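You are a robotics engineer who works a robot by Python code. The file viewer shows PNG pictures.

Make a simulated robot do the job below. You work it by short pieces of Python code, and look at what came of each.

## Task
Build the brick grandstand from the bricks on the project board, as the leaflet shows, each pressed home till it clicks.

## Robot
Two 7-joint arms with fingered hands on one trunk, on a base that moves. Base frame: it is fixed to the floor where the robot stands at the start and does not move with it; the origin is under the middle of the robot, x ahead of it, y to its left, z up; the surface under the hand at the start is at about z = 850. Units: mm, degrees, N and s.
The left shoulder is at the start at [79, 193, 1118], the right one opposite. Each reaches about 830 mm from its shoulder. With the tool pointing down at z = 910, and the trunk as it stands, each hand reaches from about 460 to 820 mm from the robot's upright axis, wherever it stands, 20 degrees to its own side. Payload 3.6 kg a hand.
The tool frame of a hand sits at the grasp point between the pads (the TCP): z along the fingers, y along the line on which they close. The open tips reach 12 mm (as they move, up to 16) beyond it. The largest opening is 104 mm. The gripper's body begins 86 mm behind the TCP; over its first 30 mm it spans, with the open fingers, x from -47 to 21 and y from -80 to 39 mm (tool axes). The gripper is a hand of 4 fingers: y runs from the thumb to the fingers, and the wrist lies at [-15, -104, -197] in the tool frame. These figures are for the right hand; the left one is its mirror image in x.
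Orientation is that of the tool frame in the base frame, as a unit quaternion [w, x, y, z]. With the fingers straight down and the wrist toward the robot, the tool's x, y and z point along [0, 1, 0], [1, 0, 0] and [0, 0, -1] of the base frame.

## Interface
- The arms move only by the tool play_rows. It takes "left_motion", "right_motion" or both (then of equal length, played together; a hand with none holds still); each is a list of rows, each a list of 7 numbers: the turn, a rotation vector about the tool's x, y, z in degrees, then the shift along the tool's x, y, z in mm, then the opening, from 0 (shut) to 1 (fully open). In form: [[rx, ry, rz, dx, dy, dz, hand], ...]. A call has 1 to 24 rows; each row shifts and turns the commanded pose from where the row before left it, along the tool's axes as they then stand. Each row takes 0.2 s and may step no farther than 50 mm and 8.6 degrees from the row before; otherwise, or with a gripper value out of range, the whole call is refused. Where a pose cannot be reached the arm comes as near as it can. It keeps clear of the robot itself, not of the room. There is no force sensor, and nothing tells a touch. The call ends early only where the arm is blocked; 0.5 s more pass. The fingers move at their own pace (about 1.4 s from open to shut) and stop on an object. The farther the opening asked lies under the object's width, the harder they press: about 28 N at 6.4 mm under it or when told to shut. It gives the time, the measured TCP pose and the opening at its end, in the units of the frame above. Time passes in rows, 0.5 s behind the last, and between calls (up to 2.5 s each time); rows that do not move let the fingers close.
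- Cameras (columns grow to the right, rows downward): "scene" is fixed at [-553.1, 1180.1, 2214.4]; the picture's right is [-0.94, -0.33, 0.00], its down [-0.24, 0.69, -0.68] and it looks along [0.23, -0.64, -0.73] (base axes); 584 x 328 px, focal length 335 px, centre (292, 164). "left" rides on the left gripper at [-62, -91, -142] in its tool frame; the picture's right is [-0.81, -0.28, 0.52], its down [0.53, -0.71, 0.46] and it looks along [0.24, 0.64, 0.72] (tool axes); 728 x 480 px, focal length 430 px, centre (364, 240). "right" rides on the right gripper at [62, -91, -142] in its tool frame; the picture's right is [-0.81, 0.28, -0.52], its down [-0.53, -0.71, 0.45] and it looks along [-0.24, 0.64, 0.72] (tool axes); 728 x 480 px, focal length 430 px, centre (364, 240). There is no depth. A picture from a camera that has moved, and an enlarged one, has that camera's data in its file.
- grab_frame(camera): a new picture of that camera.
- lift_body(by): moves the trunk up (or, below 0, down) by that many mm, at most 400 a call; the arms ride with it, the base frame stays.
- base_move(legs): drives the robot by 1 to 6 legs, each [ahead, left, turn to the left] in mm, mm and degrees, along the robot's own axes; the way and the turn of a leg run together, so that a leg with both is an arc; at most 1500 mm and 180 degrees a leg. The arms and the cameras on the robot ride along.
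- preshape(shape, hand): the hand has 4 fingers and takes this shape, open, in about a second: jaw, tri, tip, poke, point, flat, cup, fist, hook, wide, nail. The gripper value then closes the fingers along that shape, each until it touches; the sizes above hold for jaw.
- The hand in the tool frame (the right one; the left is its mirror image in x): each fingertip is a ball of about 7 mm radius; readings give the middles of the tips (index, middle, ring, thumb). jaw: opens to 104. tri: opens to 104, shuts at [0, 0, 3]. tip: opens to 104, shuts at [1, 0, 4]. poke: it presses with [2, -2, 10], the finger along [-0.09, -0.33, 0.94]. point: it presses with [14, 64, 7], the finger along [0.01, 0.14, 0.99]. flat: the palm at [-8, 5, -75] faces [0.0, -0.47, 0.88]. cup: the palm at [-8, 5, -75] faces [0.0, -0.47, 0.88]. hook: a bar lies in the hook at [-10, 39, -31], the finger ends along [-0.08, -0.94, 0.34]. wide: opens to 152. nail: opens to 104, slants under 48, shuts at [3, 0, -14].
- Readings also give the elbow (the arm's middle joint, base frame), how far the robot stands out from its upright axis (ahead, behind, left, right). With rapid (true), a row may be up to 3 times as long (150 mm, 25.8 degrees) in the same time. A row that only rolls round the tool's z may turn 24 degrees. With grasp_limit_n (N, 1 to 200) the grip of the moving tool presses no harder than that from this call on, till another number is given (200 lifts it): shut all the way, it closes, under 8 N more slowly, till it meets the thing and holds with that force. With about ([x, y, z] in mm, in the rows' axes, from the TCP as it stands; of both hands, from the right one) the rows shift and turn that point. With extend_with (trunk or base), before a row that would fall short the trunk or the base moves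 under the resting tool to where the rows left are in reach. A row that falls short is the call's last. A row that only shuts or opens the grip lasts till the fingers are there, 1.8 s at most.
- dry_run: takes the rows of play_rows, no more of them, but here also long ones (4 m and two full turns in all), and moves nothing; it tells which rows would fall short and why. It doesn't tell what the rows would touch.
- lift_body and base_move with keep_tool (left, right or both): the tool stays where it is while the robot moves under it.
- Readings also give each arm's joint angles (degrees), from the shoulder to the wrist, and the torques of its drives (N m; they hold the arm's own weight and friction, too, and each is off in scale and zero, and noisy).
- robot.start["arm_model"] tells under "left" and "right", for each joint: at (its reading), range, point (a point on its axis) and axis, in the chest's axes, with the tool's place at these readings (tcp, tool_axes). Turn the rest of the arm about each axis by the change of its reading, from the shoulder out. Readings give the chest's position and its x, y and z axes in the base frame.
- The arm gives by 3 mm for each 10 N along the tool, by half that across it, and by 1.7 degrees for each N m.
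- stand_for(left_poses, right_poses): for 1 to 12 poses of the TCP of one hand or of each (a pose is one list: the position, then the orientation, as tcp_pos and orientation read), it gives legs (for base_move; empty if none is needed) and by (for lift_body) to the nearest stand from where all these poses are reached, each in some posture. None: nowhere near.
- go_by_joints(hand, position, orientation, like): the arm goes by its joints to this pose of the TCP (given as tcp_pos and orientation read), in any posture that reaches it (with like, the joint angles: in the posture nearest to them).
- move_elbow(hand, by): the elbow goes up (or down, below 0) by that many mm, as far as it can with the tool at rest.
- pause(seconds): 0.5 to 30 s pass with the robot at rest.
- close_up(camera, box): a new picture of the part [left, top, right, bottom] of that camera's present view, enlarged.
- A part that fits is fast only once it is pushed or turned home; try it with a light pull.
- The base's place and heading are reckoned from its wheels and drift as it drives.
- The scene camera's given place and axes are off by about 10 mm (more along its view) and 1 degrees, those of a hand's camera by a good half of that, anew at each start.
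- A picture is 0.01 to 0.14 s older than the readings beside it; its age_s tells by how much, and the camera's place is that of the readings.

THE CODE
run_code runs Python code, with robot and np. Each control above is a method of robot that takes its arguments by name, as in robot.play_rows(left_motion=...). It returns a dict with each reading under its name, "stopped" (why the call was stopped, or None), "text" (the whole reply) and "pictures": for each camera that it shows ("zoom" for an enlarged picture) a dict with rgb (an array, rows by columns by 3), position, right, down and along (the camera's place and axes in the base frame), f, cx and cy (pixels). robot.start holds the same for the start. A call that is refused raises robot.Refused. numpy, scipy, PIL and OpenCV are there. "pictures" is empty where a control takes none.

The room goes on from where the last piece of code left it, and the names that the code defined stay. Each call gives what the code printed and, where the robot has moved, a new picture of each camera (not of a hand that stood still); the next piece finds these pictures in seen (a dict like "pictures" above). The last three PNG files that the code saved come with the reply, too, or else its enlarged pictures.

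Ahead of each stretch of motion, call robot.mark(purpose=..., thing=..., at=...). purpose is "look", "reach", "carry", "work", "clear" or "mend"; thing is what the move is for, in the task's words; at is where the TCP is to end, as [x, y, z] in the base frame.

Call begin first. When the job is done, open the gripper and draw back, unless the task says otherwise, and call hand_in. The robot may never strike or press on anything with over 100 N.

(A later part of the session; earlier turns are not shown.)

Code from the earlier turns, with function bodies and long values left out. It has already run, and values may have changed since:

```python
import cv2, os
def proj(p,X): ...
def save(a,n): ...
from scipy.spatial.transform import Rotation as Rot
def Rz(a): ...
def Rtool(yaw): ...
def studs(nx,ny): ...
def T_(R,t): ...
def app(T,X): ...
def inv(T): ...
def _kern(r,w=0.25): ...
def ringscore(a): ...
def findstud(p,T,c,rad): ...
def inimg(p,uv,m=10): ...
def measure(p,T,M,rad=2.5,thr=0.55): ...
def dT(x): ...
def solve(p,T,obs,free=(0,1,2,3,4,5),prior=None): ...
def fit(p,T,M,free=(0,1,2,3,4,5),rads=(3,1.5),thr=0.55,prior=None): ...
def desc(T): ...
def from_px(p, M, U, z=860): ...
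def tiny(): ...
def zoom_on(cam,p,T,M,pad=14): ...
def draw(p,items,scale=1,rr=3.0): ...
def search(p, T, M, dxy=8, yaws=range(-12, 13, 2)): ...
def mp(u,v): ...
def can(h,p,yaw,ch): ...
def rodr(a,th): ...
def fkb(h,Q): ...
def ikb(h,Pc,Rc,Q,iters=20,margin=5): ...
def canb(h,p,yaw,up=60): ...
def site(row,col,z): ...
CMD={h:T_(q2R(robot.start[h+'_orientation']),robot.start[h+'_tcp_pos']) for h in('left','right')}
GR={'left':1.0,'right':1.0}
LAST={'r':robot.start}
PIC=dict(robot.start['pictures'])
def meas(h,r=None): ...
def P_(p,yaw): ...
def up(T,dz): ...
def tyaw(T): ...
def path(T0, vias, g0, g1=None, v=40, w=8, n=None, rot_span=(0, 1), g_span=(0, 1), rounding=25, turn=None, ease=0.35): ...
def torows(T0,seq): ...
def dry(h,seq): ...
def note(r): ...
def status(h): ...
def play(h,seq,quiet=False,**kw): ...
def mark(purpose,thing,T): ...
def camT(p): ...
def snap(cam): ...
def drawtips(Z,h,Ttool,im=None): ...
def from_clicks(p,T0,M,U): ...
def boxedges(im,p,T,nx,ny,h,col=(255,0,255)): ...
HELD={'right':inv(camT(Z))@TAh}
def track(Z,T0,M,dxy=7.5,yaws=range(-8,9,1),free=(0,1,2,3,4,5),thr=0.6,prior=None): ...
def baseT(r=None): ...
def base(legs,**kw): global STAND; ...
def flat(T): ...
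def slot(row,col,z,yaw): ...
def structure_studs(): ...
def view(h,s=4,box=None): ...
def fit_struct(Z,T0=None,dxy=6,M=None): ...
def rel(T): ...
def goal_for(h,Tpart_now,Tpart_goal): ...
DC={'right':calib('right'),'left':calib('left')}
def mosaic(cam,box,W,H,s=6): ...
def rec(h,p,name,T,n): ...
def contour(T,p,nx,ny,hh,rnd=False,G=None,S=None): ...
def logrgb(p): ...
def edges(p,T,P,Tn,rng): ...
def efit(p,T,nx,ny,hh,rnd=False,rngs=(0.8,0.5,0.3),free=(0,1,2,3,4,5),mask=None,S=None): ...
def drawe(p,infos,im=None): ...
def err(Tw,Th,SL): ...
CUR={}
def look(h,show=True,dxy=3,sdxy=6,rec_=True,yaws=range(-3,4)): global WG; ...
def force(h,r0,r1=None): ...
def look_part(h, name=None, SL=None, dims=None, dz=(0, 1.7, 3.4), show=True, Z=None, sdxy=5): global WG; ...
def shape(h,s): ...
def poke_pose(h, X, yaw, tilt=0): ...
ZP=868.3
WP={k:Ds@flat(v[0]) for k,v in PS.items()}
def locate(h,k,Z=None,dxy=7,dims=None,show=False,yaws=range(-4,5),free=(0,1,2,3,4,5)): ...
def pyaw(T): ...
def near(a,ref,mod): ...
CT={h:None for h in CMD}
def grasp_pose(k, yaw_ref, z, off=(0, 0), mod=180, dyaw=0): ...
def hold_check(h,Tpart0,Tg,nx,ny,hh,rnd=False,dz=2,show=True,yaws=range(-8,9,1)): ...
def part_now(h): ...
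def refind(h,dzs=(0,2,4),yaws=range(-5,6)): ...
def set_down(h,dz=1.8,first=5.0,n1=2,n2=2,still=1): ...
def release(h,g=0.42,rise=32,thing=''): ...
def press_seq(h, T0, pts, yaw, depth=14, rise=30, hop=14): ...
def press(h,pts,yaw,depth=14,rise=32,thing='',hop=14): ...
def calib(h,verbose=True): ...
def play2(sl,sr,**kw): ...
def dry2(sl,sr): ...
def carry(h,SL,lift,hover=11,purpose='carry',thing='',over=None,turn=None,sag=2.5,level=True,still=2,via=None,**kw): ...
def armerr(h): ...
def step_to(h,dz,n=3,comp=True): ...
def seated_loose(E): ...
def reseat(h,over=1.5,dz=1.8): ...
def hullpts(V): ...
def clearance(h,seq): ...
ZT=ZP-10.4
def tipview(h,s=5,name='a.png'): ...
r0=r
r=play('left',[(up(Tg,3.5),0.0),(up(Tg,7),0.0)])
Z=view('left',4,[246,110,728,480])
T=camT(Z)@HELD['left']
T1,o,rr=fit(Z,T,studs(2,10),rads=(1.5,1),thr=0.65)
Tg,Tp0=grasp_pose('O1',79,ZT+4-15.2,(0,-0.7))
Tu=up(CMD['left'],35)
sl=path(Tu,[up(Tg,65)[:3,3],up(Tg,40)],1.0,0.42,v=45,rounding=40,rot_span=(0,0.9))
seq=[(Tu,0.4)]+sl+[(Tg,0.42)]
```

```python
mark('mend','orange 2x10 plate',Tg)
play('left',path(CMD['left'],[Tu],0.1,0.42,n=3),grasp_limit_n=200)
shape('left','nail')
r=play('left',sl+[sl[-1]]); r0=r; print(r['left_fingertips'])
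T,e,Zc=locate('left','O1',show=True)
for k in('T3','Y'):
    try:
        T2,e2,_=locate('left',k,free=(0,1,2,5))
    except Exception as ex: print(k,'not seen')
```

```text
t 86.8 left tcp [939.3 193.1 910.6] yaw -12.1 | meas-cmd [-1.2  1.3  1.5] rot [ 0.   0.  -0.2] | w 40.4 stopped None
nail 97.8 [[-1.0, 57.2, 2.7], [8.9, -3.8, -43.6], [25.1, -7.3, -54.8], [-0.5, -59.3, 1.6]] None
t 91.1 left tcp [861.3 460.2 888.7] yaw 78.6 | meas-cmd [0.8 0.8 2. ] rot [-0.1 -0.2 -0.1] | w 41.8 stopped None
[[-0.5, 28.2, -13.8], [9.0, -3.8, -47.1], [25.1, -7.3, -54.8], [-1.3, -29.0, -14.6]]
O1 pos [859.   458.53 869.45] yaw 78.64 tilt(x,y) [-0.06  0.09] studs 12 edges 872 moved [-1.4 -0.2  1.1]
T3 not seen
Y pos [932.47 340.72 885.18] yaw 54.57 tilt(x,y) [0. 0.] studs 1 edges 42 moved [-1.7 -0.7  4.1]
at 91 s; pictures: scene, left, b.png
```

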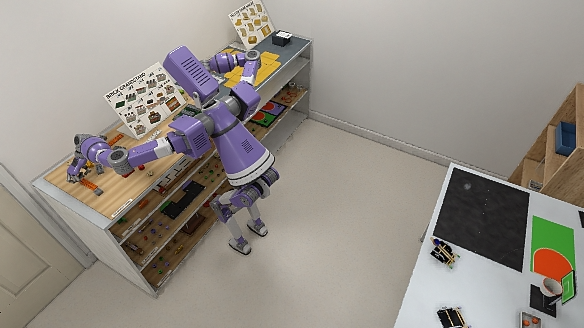

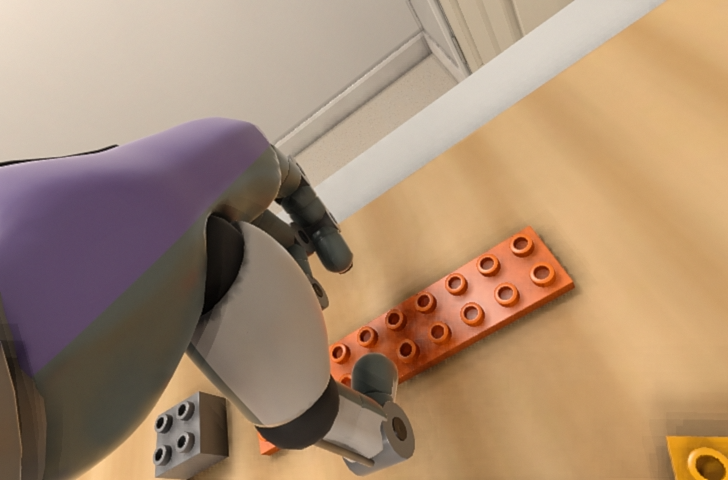

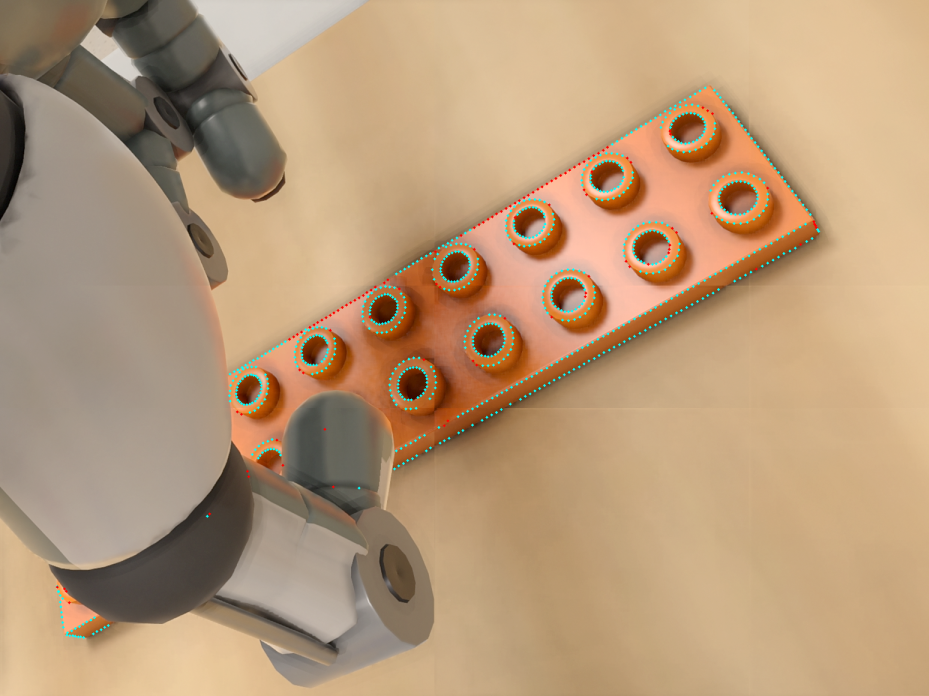

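```python
WP['O1']=flat(T)
Tg,Tp0=grasp_pose('O1',79,847.5,(-1.5,-0.7))
mark('reach','orange 2x10 plate',Tg)
r=play('left',path(CMD['left'],[up(Tg,22)[:3,3],Tg],GR['left'],v=14)+[(Tg,0.0)]*6,grasp_limit_n=5); print(r['left_fingertips'],force('left',r0).round(1))
CUR['left']=dict(name='O1',nx=2,ny=10,h=6.4,thing='orange 2x10 plate')
T=hold_check('left',Tp0,Tg,2,10,6.4,dz=6,show=False)
tipview('left')
```

```text
t 93.8 left tcp [858.  460.4 852.9] yaw 78.7 | meas-cmd [0.3 0.9 5.4] rot [-0.3 -0.4  0.1] | w 23.4 stopped None
[[-2.6, 10.4, -12.7], [9.0, -3.1, -46.3], [25.1, -7.3, -54.8], [-1.5, -28.9, -15.0]] [-1.2  0.7 10.6]
held n 738 in tool [ -0.9  -8.5 -15.5] rot [-3.3  0.3  9.4] [[-2.6, 10.4, -12.7], [9.0, -3.1, -46.3], [25.1, -7.3, -54.8], [-1.5, -28.9, -15.0]]
at 94 s; pictures: scene, left, _.png, a.png
```

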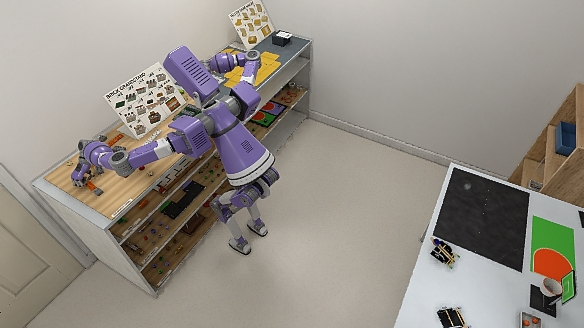

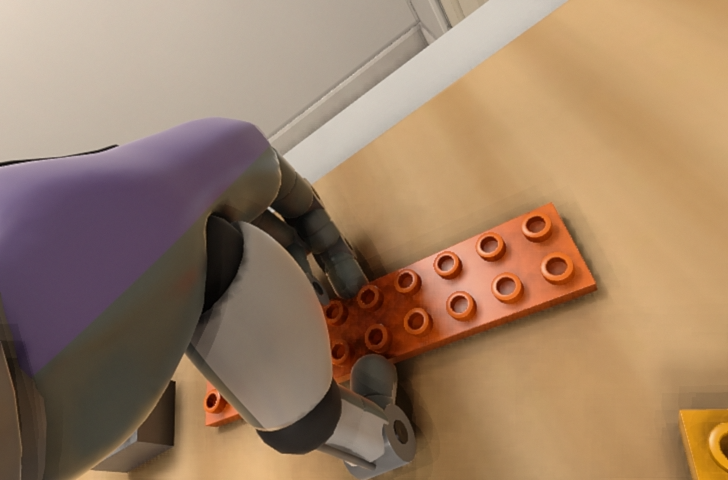

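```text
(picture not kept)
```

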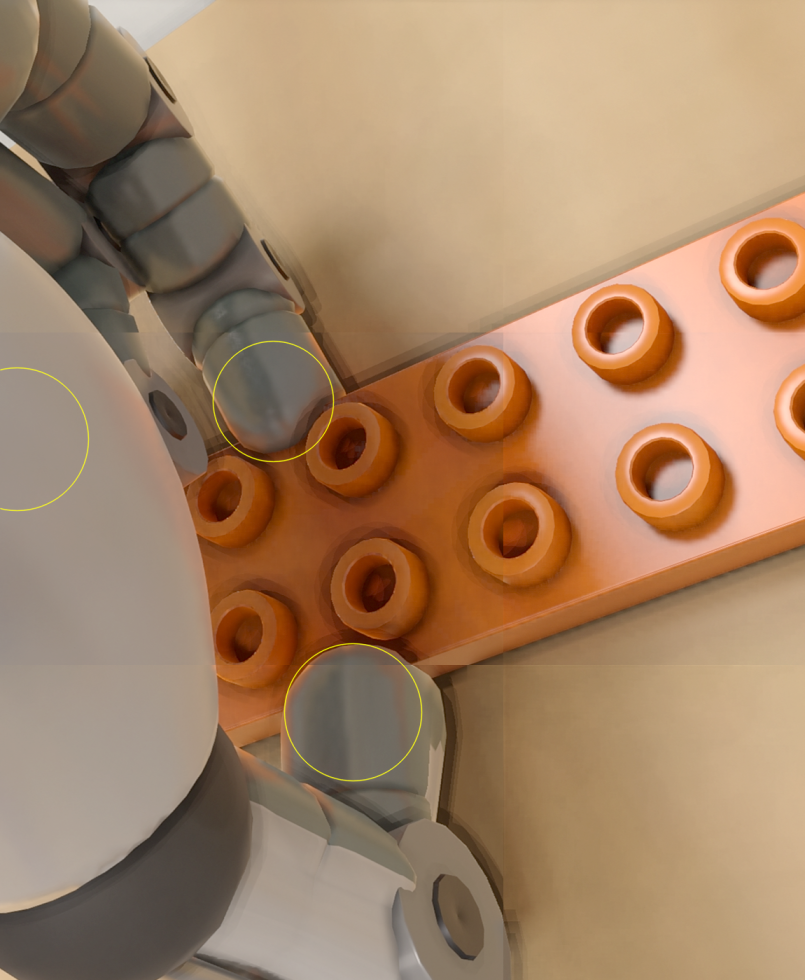

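```python
mark('carry','orange 2x10 plate',up(Tg,12))
r=play('left',[(up(Tg,4),0.0),(up(Tg,8),0.0),(up(Tg,12),0.0)]); print(r['left_fingertips'],force('left',r0).round(1))
refind('left',dzs=(0,3,6),yaws=range(-12,13)); tipview('left')
print(desc(camT(PIC['left'])@DC['left']@HELD['left']))
```

```text
t 94.9 left tcp [860.2 460.5 861.6] yaw 78.8 | meas-cmd [2.5 1.  2.1] rot [-0.1  0.2  0.1] | w 12.8 stopped None
[[-3.4, 4.9, -15.1], [8.2, -2.5, -53.4], [24.0, -6.0, -63.6], [-3.0, -22.2, -15.9]] [-0.1 -0.3 -0. ]
refind n 705 d [-6.49  1.46 -5.23] rot [-0.77 -7.21 -3.58] in tool [  1.6 -14.4  -9.9]
pos [855.98 446.1  871.88] yaw 65.62 tilt(x,y) [-3.88 -9.5 ]
at 95 s; pictures: scene, left, a.png
```

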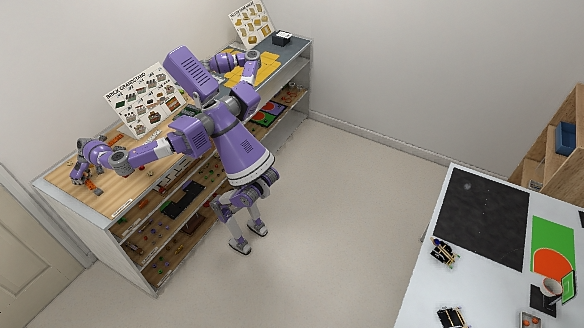

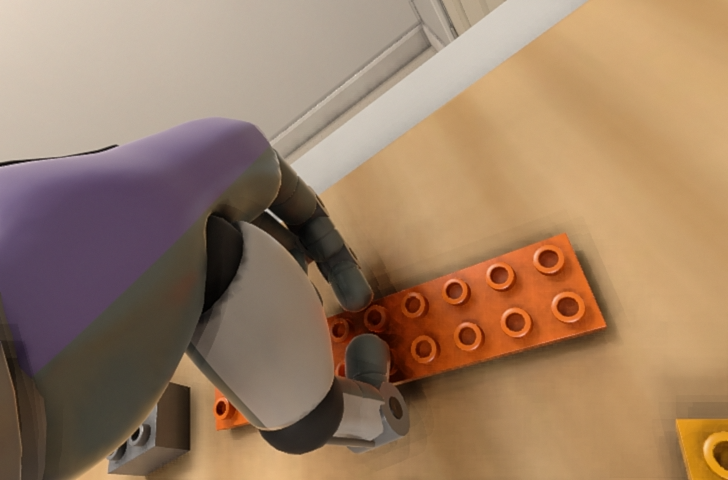

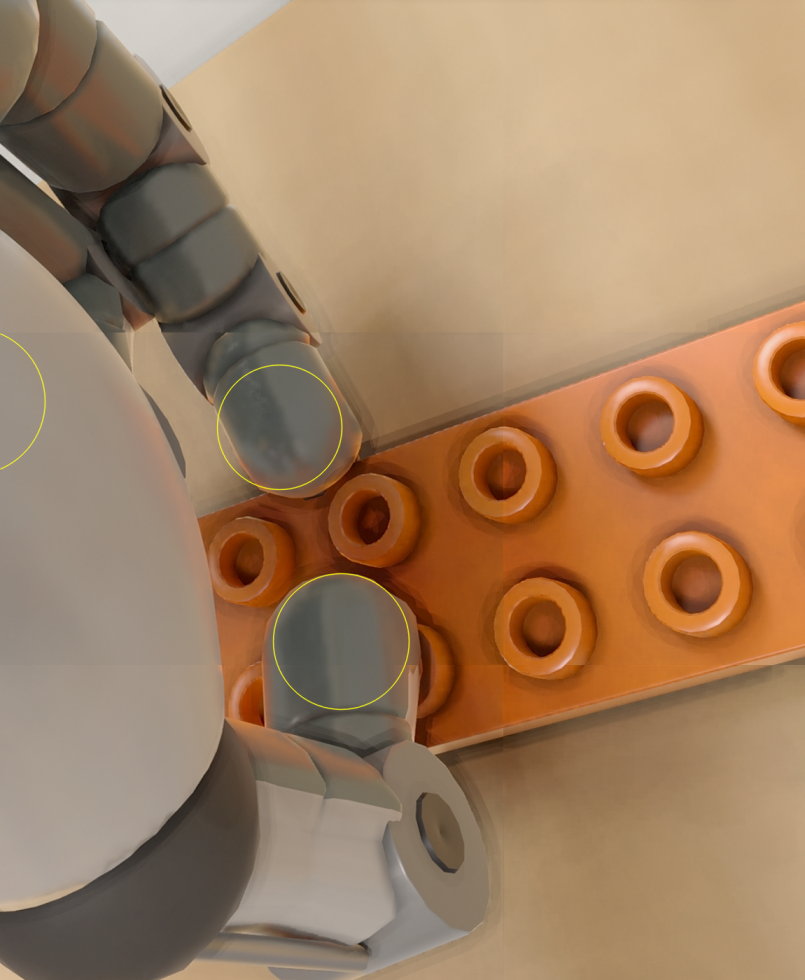

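```python
C=CT['left']@DC['left']
def tool_ray(u,v,x):
    d=C[:3,:3]@np.array([(u-364)/429.6,(v-240)/429.6,1]); return (C[:3,3]+d*(x-C[0,3])/d[0]).round(1)
f5=lambda u,v:(270+u/5,180+v/5)
for nm,uv,xs in [('thumb pin',(643,1262),(-8,-10,-12)),('thumb ball',(515,995),(-0.3,-2)),('index pin',(308,177),(-7,-9)),('index ball',(325,368),(-0.5,-2)),('idx nail L',(343,457),(3,1.5)),('idx nail R',(408,415),(-4,-5.5)),('th shell tip',(620,1020),(-3,-5))]:
    print(nm,[tool_ray(*f5(*uv),x).tolist() for x in xs])
S=mosaic('scene',[55,135,115,205],584,328); save(cv2.resize(S['rgb'],None,fx=3,fy=3,interpolation=cv2.INTER_CUBIC),'b.png')
Zt=mosaic('left',[320,270,420,420],728,480,s=6); save(cv2.resize(np.clip(255*(Zt['rgb']/255.)**0.55,0,255).astype(np.uint8),None,fx=1.3,fy=1.3,interpolation=cv2.INTER_CUBIC),'a.png')
```

```text
thumb pin [[-8.0, -52.8, -23.2], [-10.0, -54.3, -27.8], [-12.0, -55.8, -32.4]]
thumb ball [[-0.3, -29.6, -12.1], [-2.0, -31.4, -15.8]]
index pin [[-7.0, 45.5, -16.5], [-9.0, 40.3, -21.3]]
index ball [[-0.5, 30.0, -11.1], [-2.0, 26.9, -14.4]]
idx nail L [[3.0, 25.2, -5.4], [1.5, 22.4, -8.7]]
idx nail R [[-4.0, 25.4, -5.1], [-5.5, 22.3, -8.8]]
th shell tip [[-3.0, -30.5, -2.1], [-5.0, -32.6, -7.0]]
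at 95 s; pictures: b.png, a.png
```

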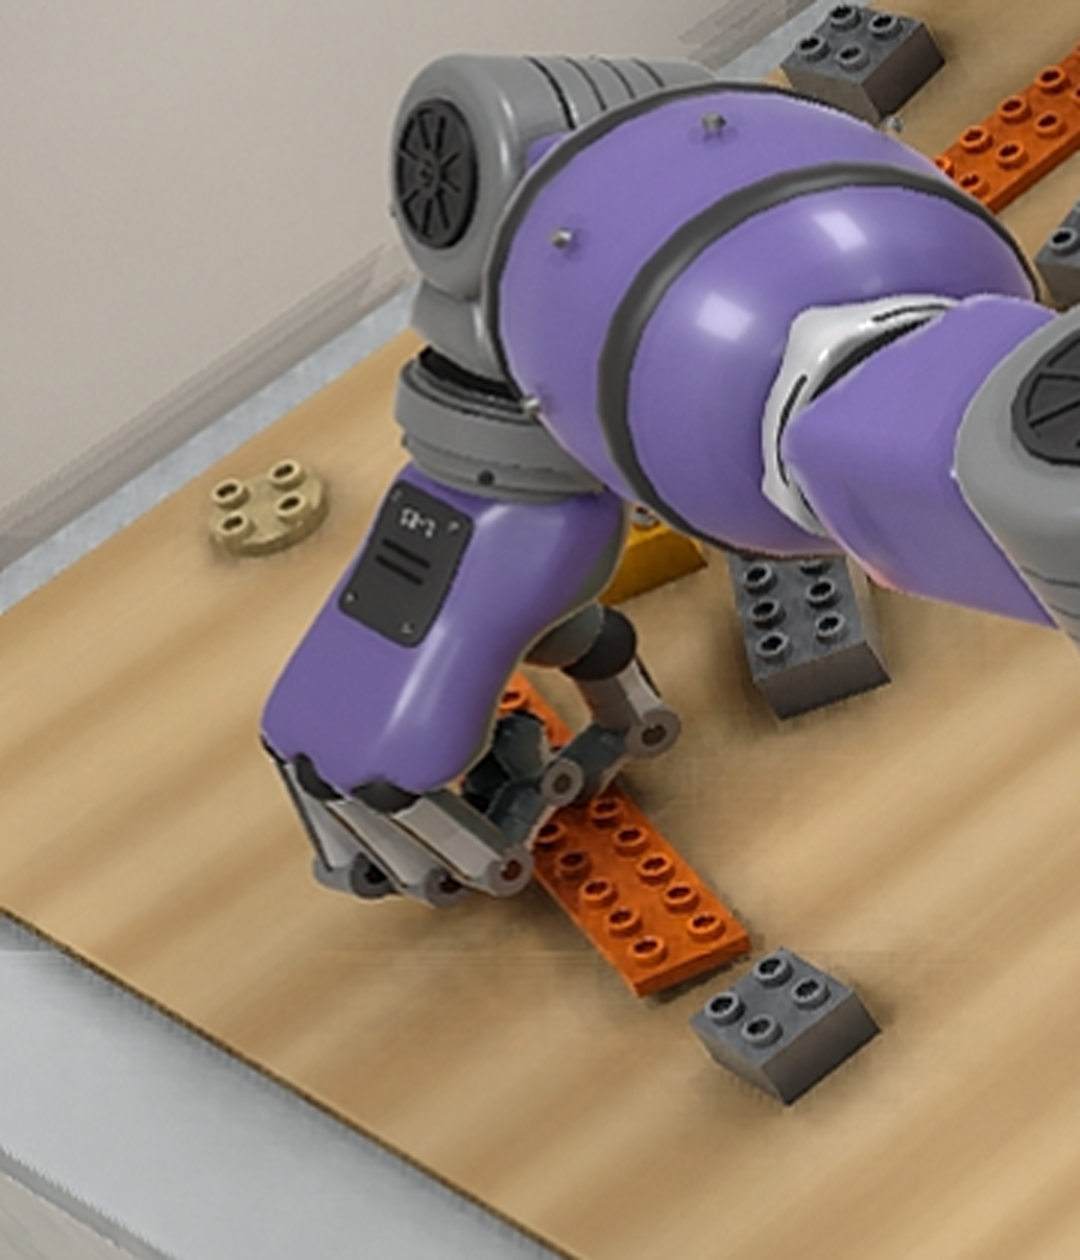

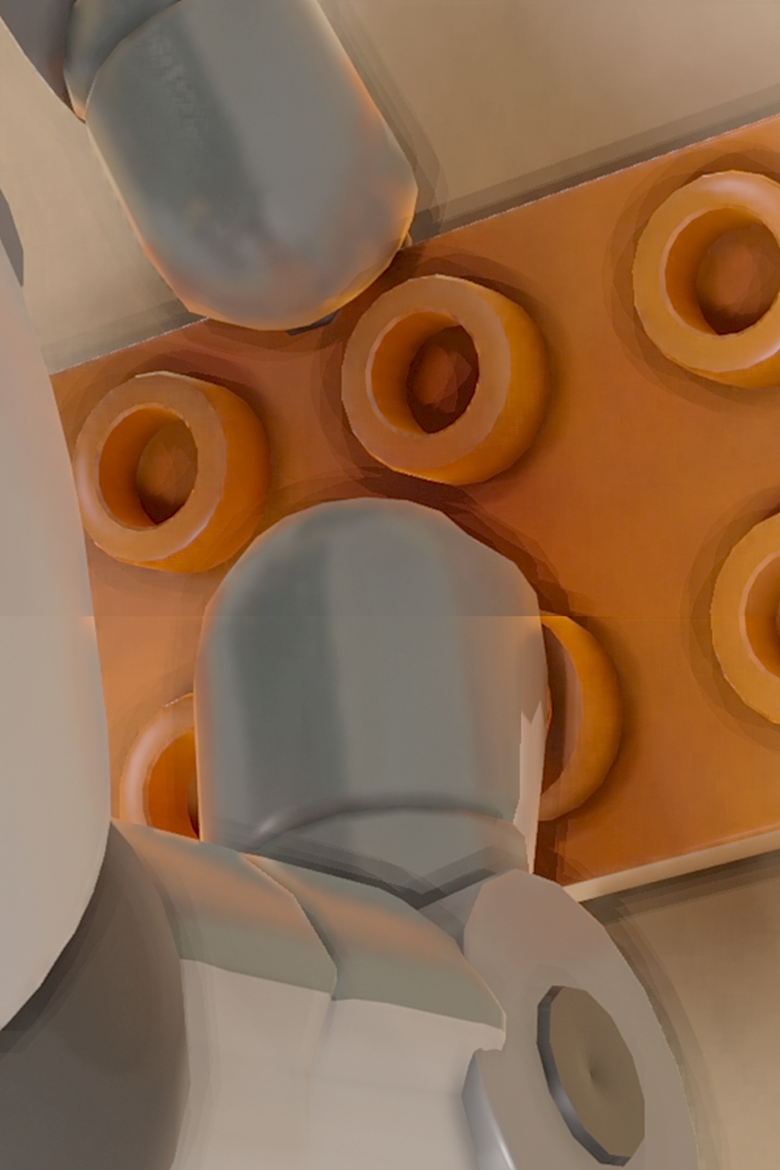

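```python
T0=CMD['left']; mark('mend','orange 2x10 plate',T0)
r=play('left',[(up(T0,2),0.2),(up(T0,6),0.35),(up(T0,11),0.42),(up(T0,13),0.42),(up(T0,13),0.42)],grasp_limit_n=200); print(r['left_fingertips'])
WP['O1']=T_(Rz(66),[856,448,ZP])
T,e,Zc=locate('left','O1',yaws=range(-10,11),show=True)
print('in tool',(CT['left']@DC['left']@inv(camT(Zc))@T)[:3,3].round(1),armerr('left').round(1))
```

```text
t 96.2 left tcp [858.1 460.2 872.5] yaw 78.7 | meas-cmd [0.4 0.7 0. ] rot [0.  0.1 0.1] | w 42.9 stopped None
[[-1.8, 28.8, -12.7], [9.1, -4.3, -46.5], [25.0, -6.9, -56.7], [-0.9, -30.1, -15.1]]
O1 pos [856.08 448.94 868.94] yaw 64.86 tilt(x,y) [0.09 0.16] studs 12 edges 802 moved [0.1 0.9 0.6]
in tool [  0.  -11.6   5.4] [0.6 0.7 0.9]
at 96 s; pictures: scene, left, b.png
```

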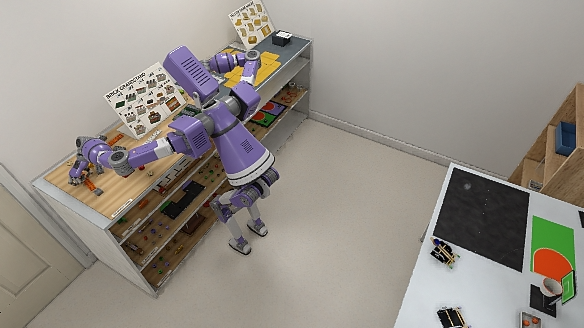

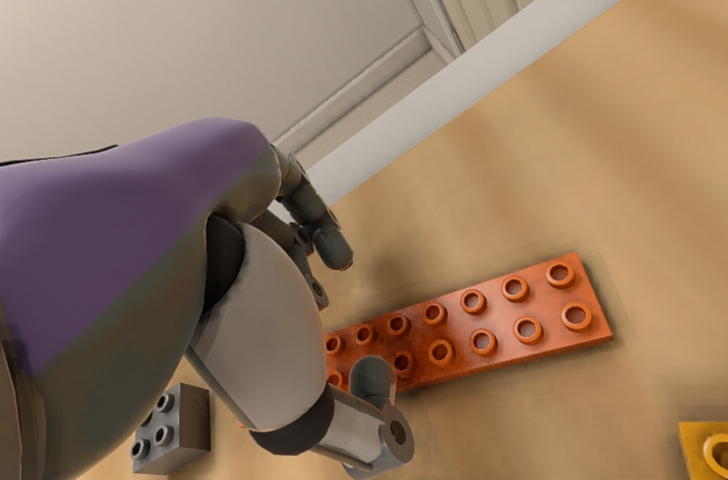

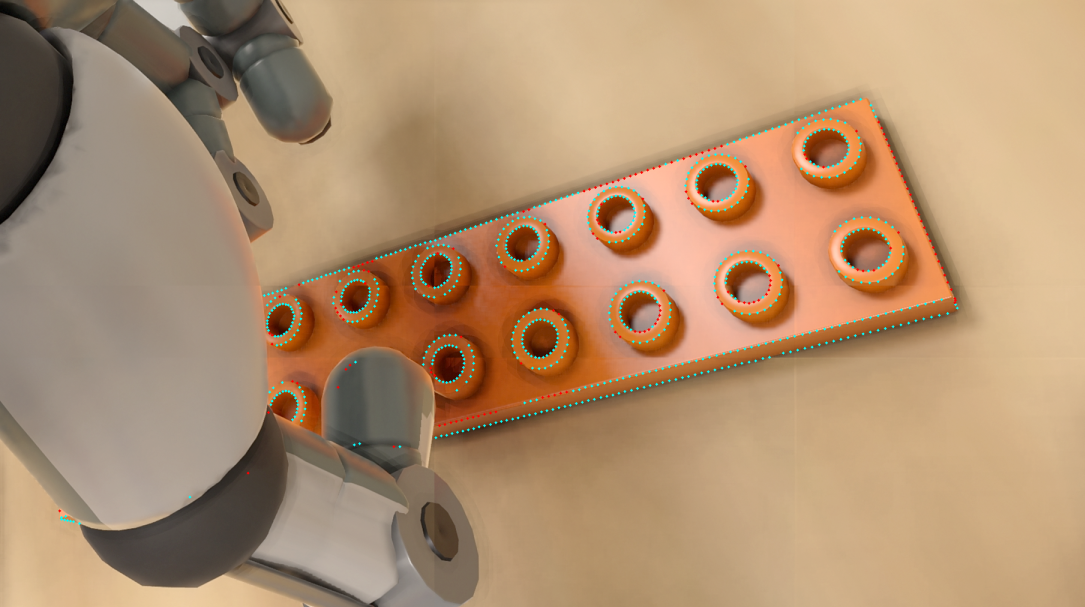

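```python
def intool(h): return CT[h]@DC[h]@HELD[h]
def aim(h,p_in,dyaw=0,tilt=0):
    # commanded pose at which the part seen last lies at p_in of the tool
    Tw=CMD[h]@intool(h); y=near(pyaw(Tw),tyaw(CMD[h]),90 if CUR[h]['ny']==2 else 180)
    R=Rtool(y+dyaw)@Rot.from_euler('x',tilt,degrees=True).as_matrix()
    return T_(R,Tw[:3,3]-R@np.array(p_in,float))
def moved_tool(h,T0,T1):
    C=CT[h]@DC[h]; HELD[h]=inv(C)@inv(T1)@T0@C@HELD[h]
HELD['left']=inv(camT(Zc))@T
T0=CMD['left']; Tg=aim('left',(-2,-0.7,-12.5)); Tg[2,3]+=0.4
mark('reach','orange 2x10 plate',Tg)
r=play('left',path(T0,[up(Tg,15)[:3,3],Tg],0.42,n=6,rot_span=(0,0.5),rounding=5)); moved_tool('left',T0,Tg); r0=r
refind('left',dzs=(0,)); print(r['left_fingertips']); tiny()
```

```text
t 97.6 left tcp [854.2 450.8 856.9] yaw 64.7 | meas-cmd [0.4 1.2 1.9] rot [ 0.3  0.2 -0.1] | w 43.1 stopped None
refind n 814 d [-1.04  0.01 -0.8 ] rot [-0.01  0.04  0.19] in tool [ -2.   -1.7 -11.3]
[[-1.8, 28.8, -12.7], [9.1, -4.3, -46.5], [25.0, -6.9, -56.7], [-0.9, -30.1, -15.1]]
at 98 s; pictures: scene, left, _.png
```

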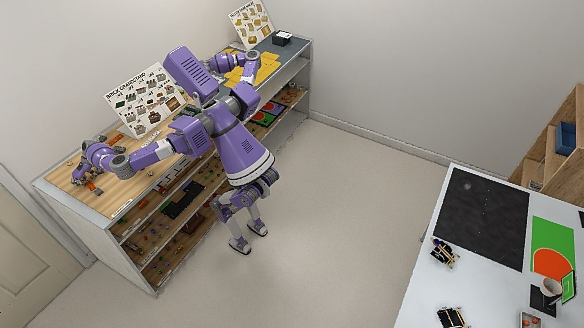

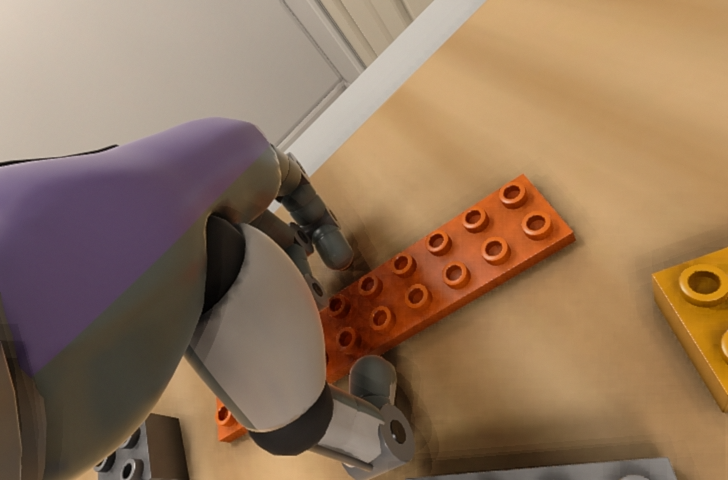

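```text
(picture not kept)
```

```python
S=mosaic('scene',[65,145,110,190],584,328); save(cv2.resize(S['rgb'],None,fx=4,fy=4,interpolation=cv2.INTER_CUBIC),'b.png')
Tt=CMD['left']; print(app(inv(Tt),app(WP['E'],[[16,32,-4],[16,-32,-4],[-16,32,-4],[8,24,0]])).round(1))
Zt=mosaic('left',[320,370,560,480],728,480,s=4); save(np.clip(255*(boxedges(Zt['rgb'].copy(),Zt,WP['E'],2,4,19.2)/255.)**0.6,0,255).astype(np.uint8),'a.png')
```

```text
[[ -7.2 -59.9 -22.1]
 [-68.4 -78.6 -22.1]
 [  2.2 -90.5 -22.1]
 [-12.5 -69.9 -26.1]]
at 98 s; pictures: b.png, a.png
```

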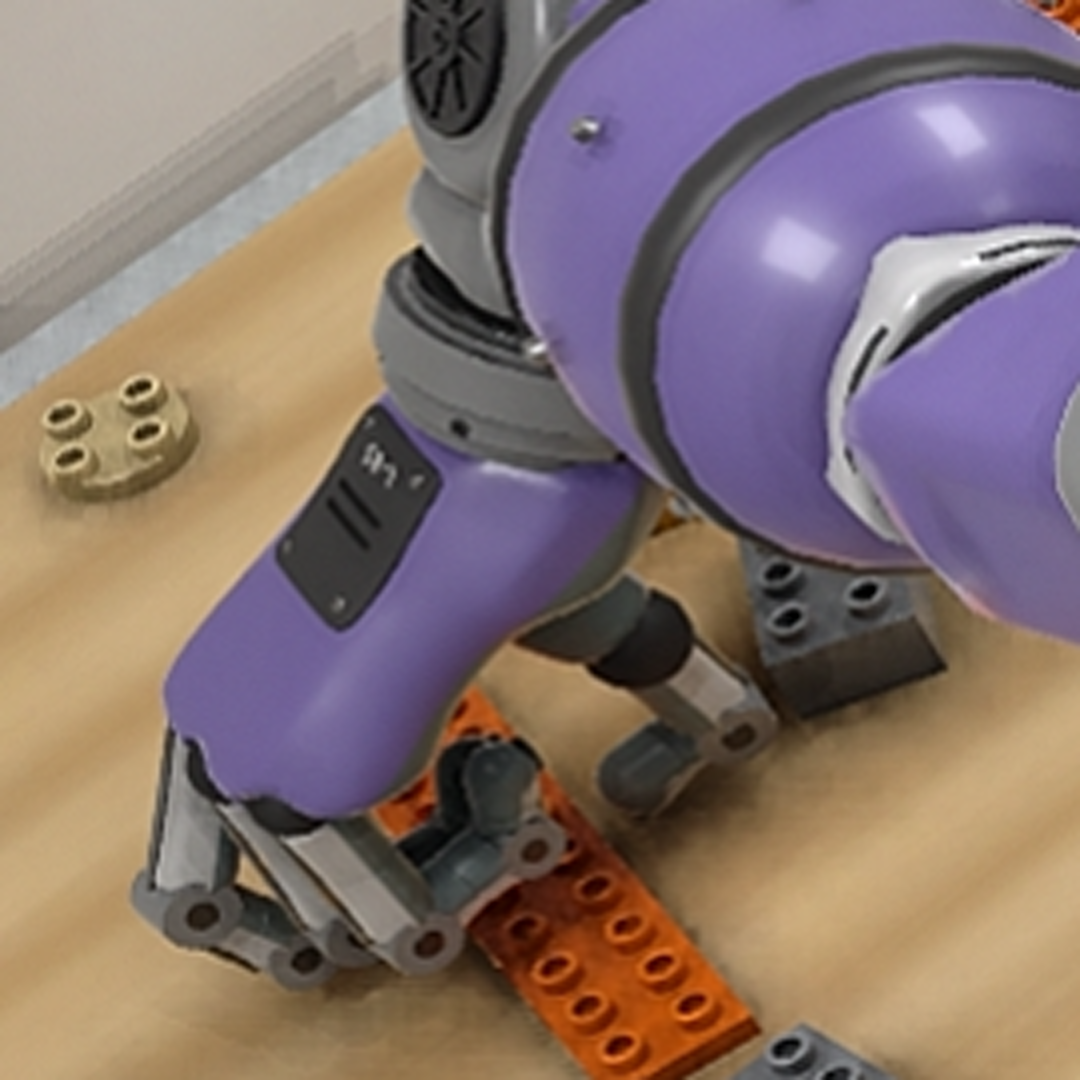

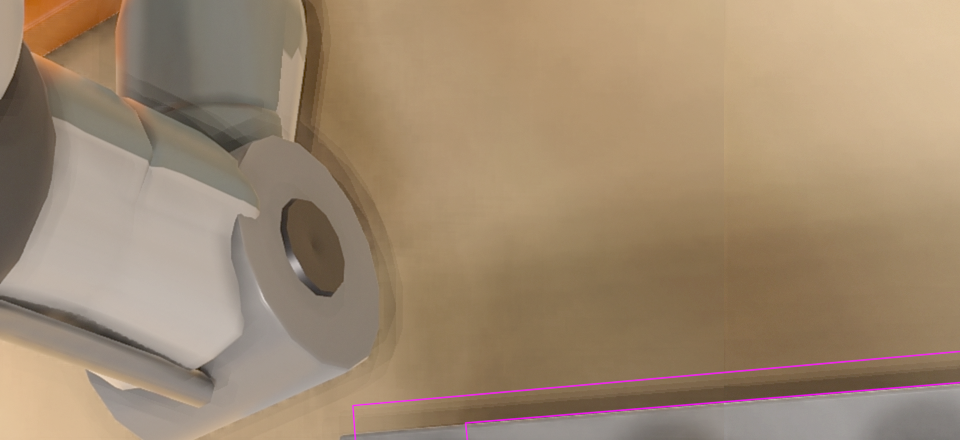

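```python
T0=CMD['left']; Tg=T0@T_(np.eye(3),[0,-0.8,1.6])
r=play('left',[(Tg,0.42)]+[(Tg,0.0)]*7,grasp_limit_n=2.5); moved_tool('left',T0,Tg); print(r['left_fingertips'],force('left',r0).round(1))
refind('left',dzs=(0,),yaws=range(-12,13)); tipview('left')
```

```text
t 100.5 left tcp [853.8 449.1 859.5] yaw 64.8 | meas-cmd [0.3 0.2 6.1] rot [ 0.3 -0.3 -0. ] | w 8.0 stopped None
[[-4.5, 7.6, -13.9], [7.5, -3.9, -47.2], [25.0, -6.9, -56.7], [-2.2, -12.7, -15.1]] [1.  1.4 6.6]
refind n 668 d [ 6.1  -1.94 -3.34] rot [ 0.22  0.26 -8.72] in tool [-3.9  5.2 -9.5]
at 100 s; pictures: scene, left, a.png
```

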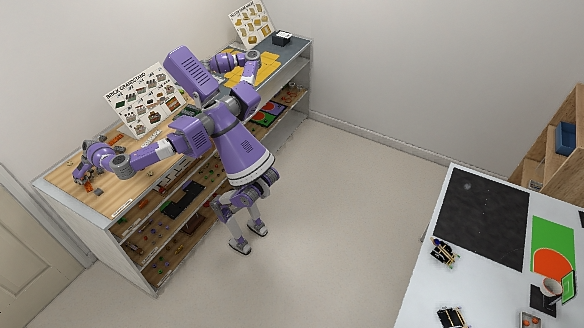

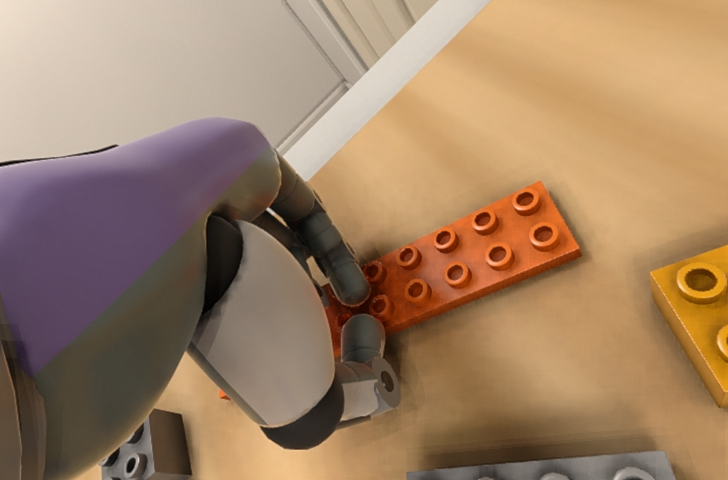

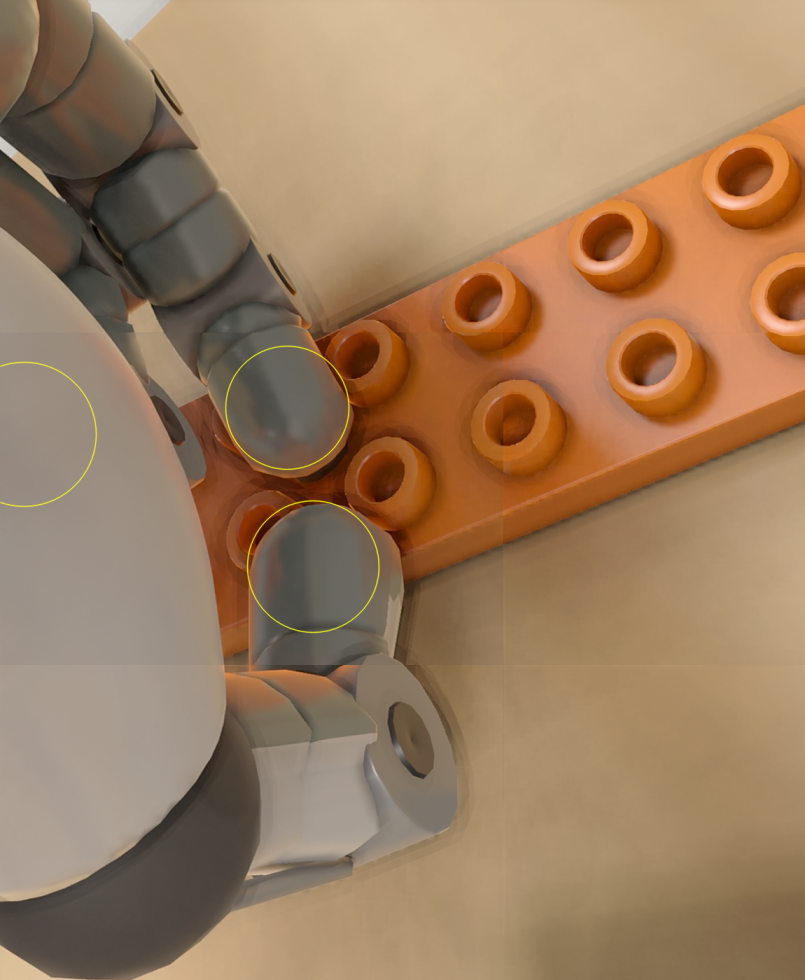

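```python
WP['O1']=flat(camT(PIC['left'])@DC['left']@HELD['left']); WP['O1'][2,3]=ZP
T0=CMD['left']; Tu=up(T0,48); mark('mend','orange 2x10 plate',Tu)
r=play('left',[(up(T0,7),0.1),(up(T0,22),0.2),(up(T0,38),0.42),(Tu,0.42)],grasp_limit_n=200)
shape('left','tri')
T,e,Zc=locate('left','O1',yaws=range(-6,7)); HELD['left']=inv(camT(Zc))@T
T0=CMD['left']; Tg=aim('left',(-8,0,2.6),tilt=0); Th_=up(Tg,14)
r=play('left',path(T0,[Th_],1.0,0.41,n=5)+[(Th_,0.41)]*2); moved_tool('left',T0,Th_); r0=r
refind('left',dzs=(0,)); print(r['left_fingertips']); tipview('left')
```

```text
t 101.8 left tcp [853.  450.8 902.6] yaw 64.7 | meas-cmd [-0.5  1.9  1.2] rot [ 0.1 -0.  -0.1] | w 42.7 stopped None
tri 92.4 [[-7.9, 57.3, 3.4], [8.8, 54.7, 4.3], [25.0, -6.9, -56.7], [-1.3, -58.1, 2.1]] None
O1 pos [862.72 455.89 868.95] yaw 55.67 tilt(x,y) [0.05 0.06] studs 14 edges 1012 moved [2.9 4.3 0.7]
t 109.6 left tcp [854.7 461.1 885.5] yaw 55.9 | meas-cmd [-0.4  1.2  1.6] rot [-0.2  0.2  0.1] | w 37.4 stopped None
refind n 929 d [-0.13  0.23 -1.53] rot [ 0.27 -0.38 -0.17] in tool [-7.8 -0.1 18.1]
[[-9.1, 24.1, 3.5], [9.2, 25.3, 3.6], [24.6, -8.4, -55.8], [-1.3, -21.3, 2.3]]
at 110 s; pictures: scene, left, a.png
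```

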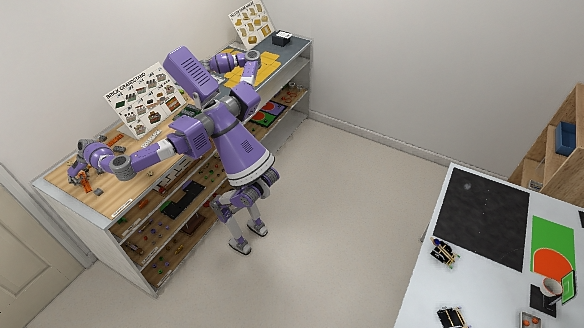

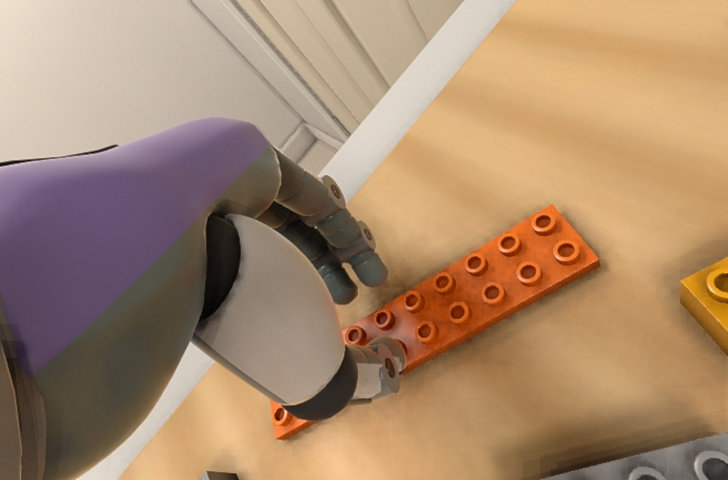

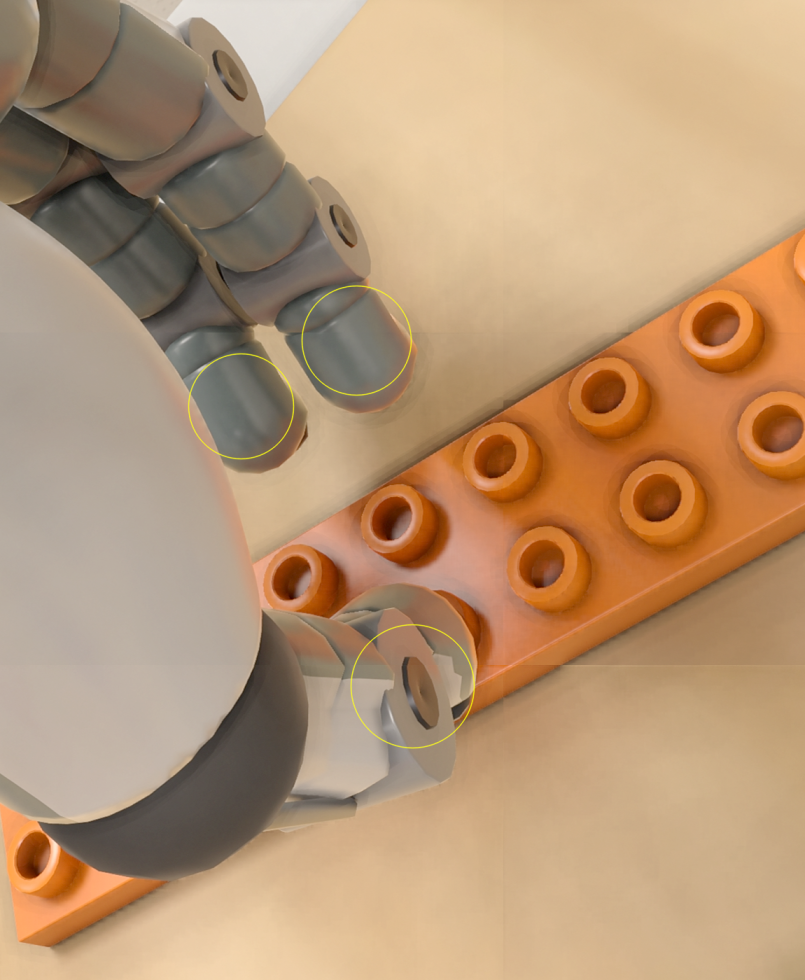

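```python
r=robot.pause(seconds=1.0); note(r); status('left'); print(r['left_fingertips']); tipview('left')
```

```text
t 110.6 left tcp [854.8 461.1 885.6] yaw 55.9 | meas-cmd [-0.3  1.2  1.7] rot [-0.2  0.2  0.1] | w 42.7 stopped None
[[-9.1, 27.9, 4.0], [8.8, 27.8, 4.5], [24.6, -6.9, -56.4], [-0.6, -29.7, 2.5]]
at 111 s; pictures: scene, left, a.png
```

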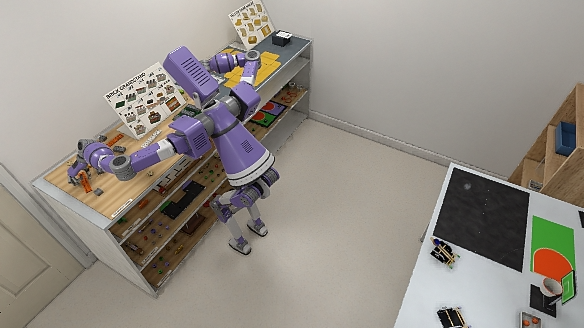

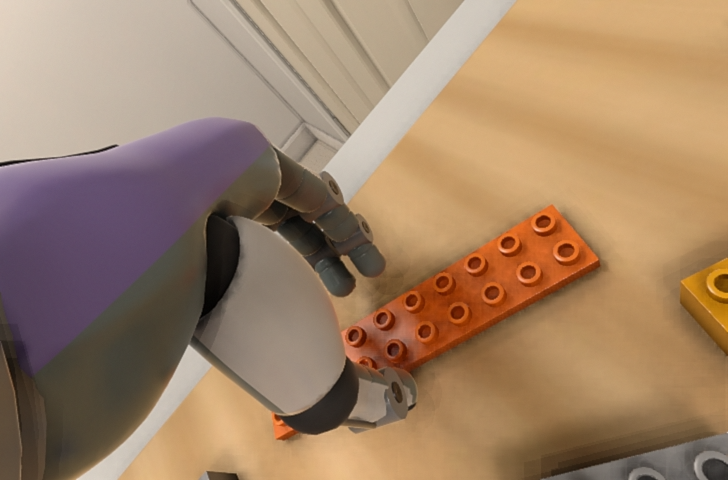

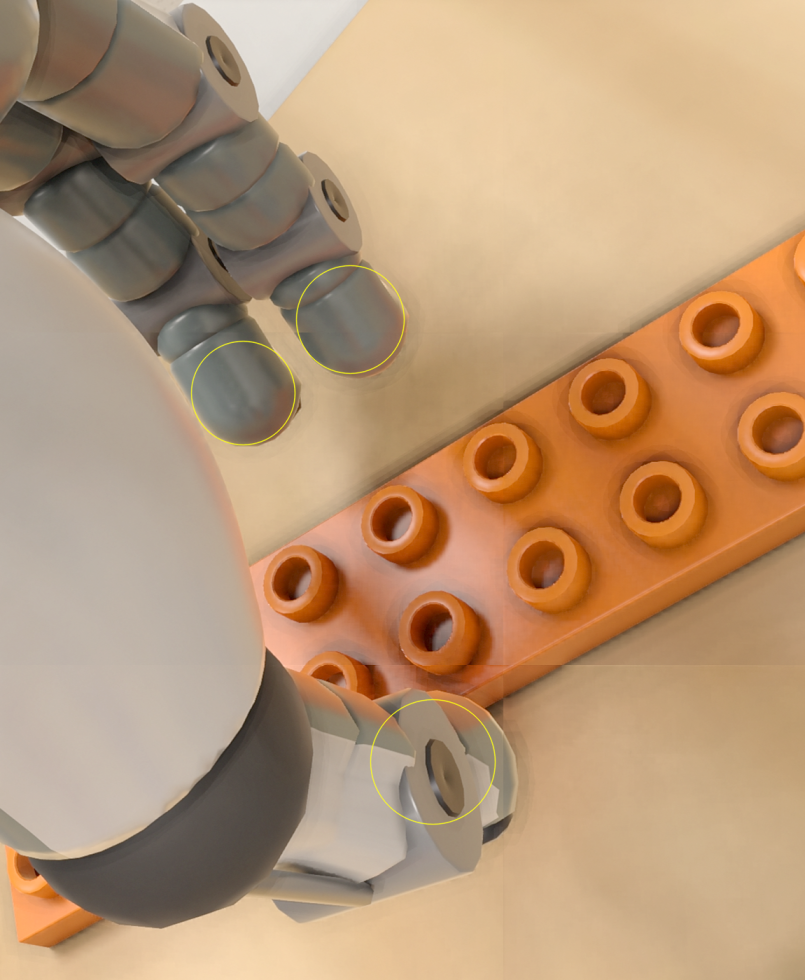

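```python
r0=LAST['r']; refind('left',dzs=(0,))
T0=CMD['left']; Tg=aim('left',(-8,-0.7,1.8),tilt=1.7)
mark('reach','orange 2x10 plate',Tg)
r=play('left',path(T0,[Tg],0.41,n=4)+[(Tg,0.41)]); moved_tool('left',T0,Tg); print(force('left',r0).round(1))
refind('left',dzs=(0,))
r=play('left',[(Tg,0.35),(Tg,0.35),(Tg,0.29),(Tg,0.29),(Tg,0.29),(Tg,0.29)],grasp_limit_n=3); print(r['left_fingertips'],force('left',r0).round(1))
refind('left',dzs=(0,),yaws=range(-12,13)); tipview('left')
```

```text
refind n 938 d [-0.04  0.07 -0.11] rot [ 0.02  0.03 -0.01] in tool [-7.7 -0.2 18.2]
t 111.6 left tcp [855.9 461.2 871.1] yaw 55.4 | meas-cmd [0.7 0.7 3.7] rot [ 0.2 -0.5 -0.2] | w 43.0 stopped None
[0.1 0.6 4.1]
refind n 967 d [ 0.19  0.63 -2.15] rot [0.11 0.61 0.29] in tool [-7.4 -0.4  3.9]
t 113.9 left tcp [855.4 460.9 870.8] yaw 55.4 | meas-cmd [0.2 0.4 3.4] rot [ 0.2 -0.3 -0.2] | w 30.1 stopped None
[[-8.2, 21.8, 4.1], [8.9, 21.9, 4.3], [24.8, -7.6, -58.2], [-0.1, -21.3, 3.1]] [-0.3  0.4  4.1]
refind n 937 d [ 0.21 -0.34  0.29] rot [-0.05 -0.12 -0.38] in tool [-7.7 -0.2  3.7]
at 114 s; pictures: scene, left, a.png
```

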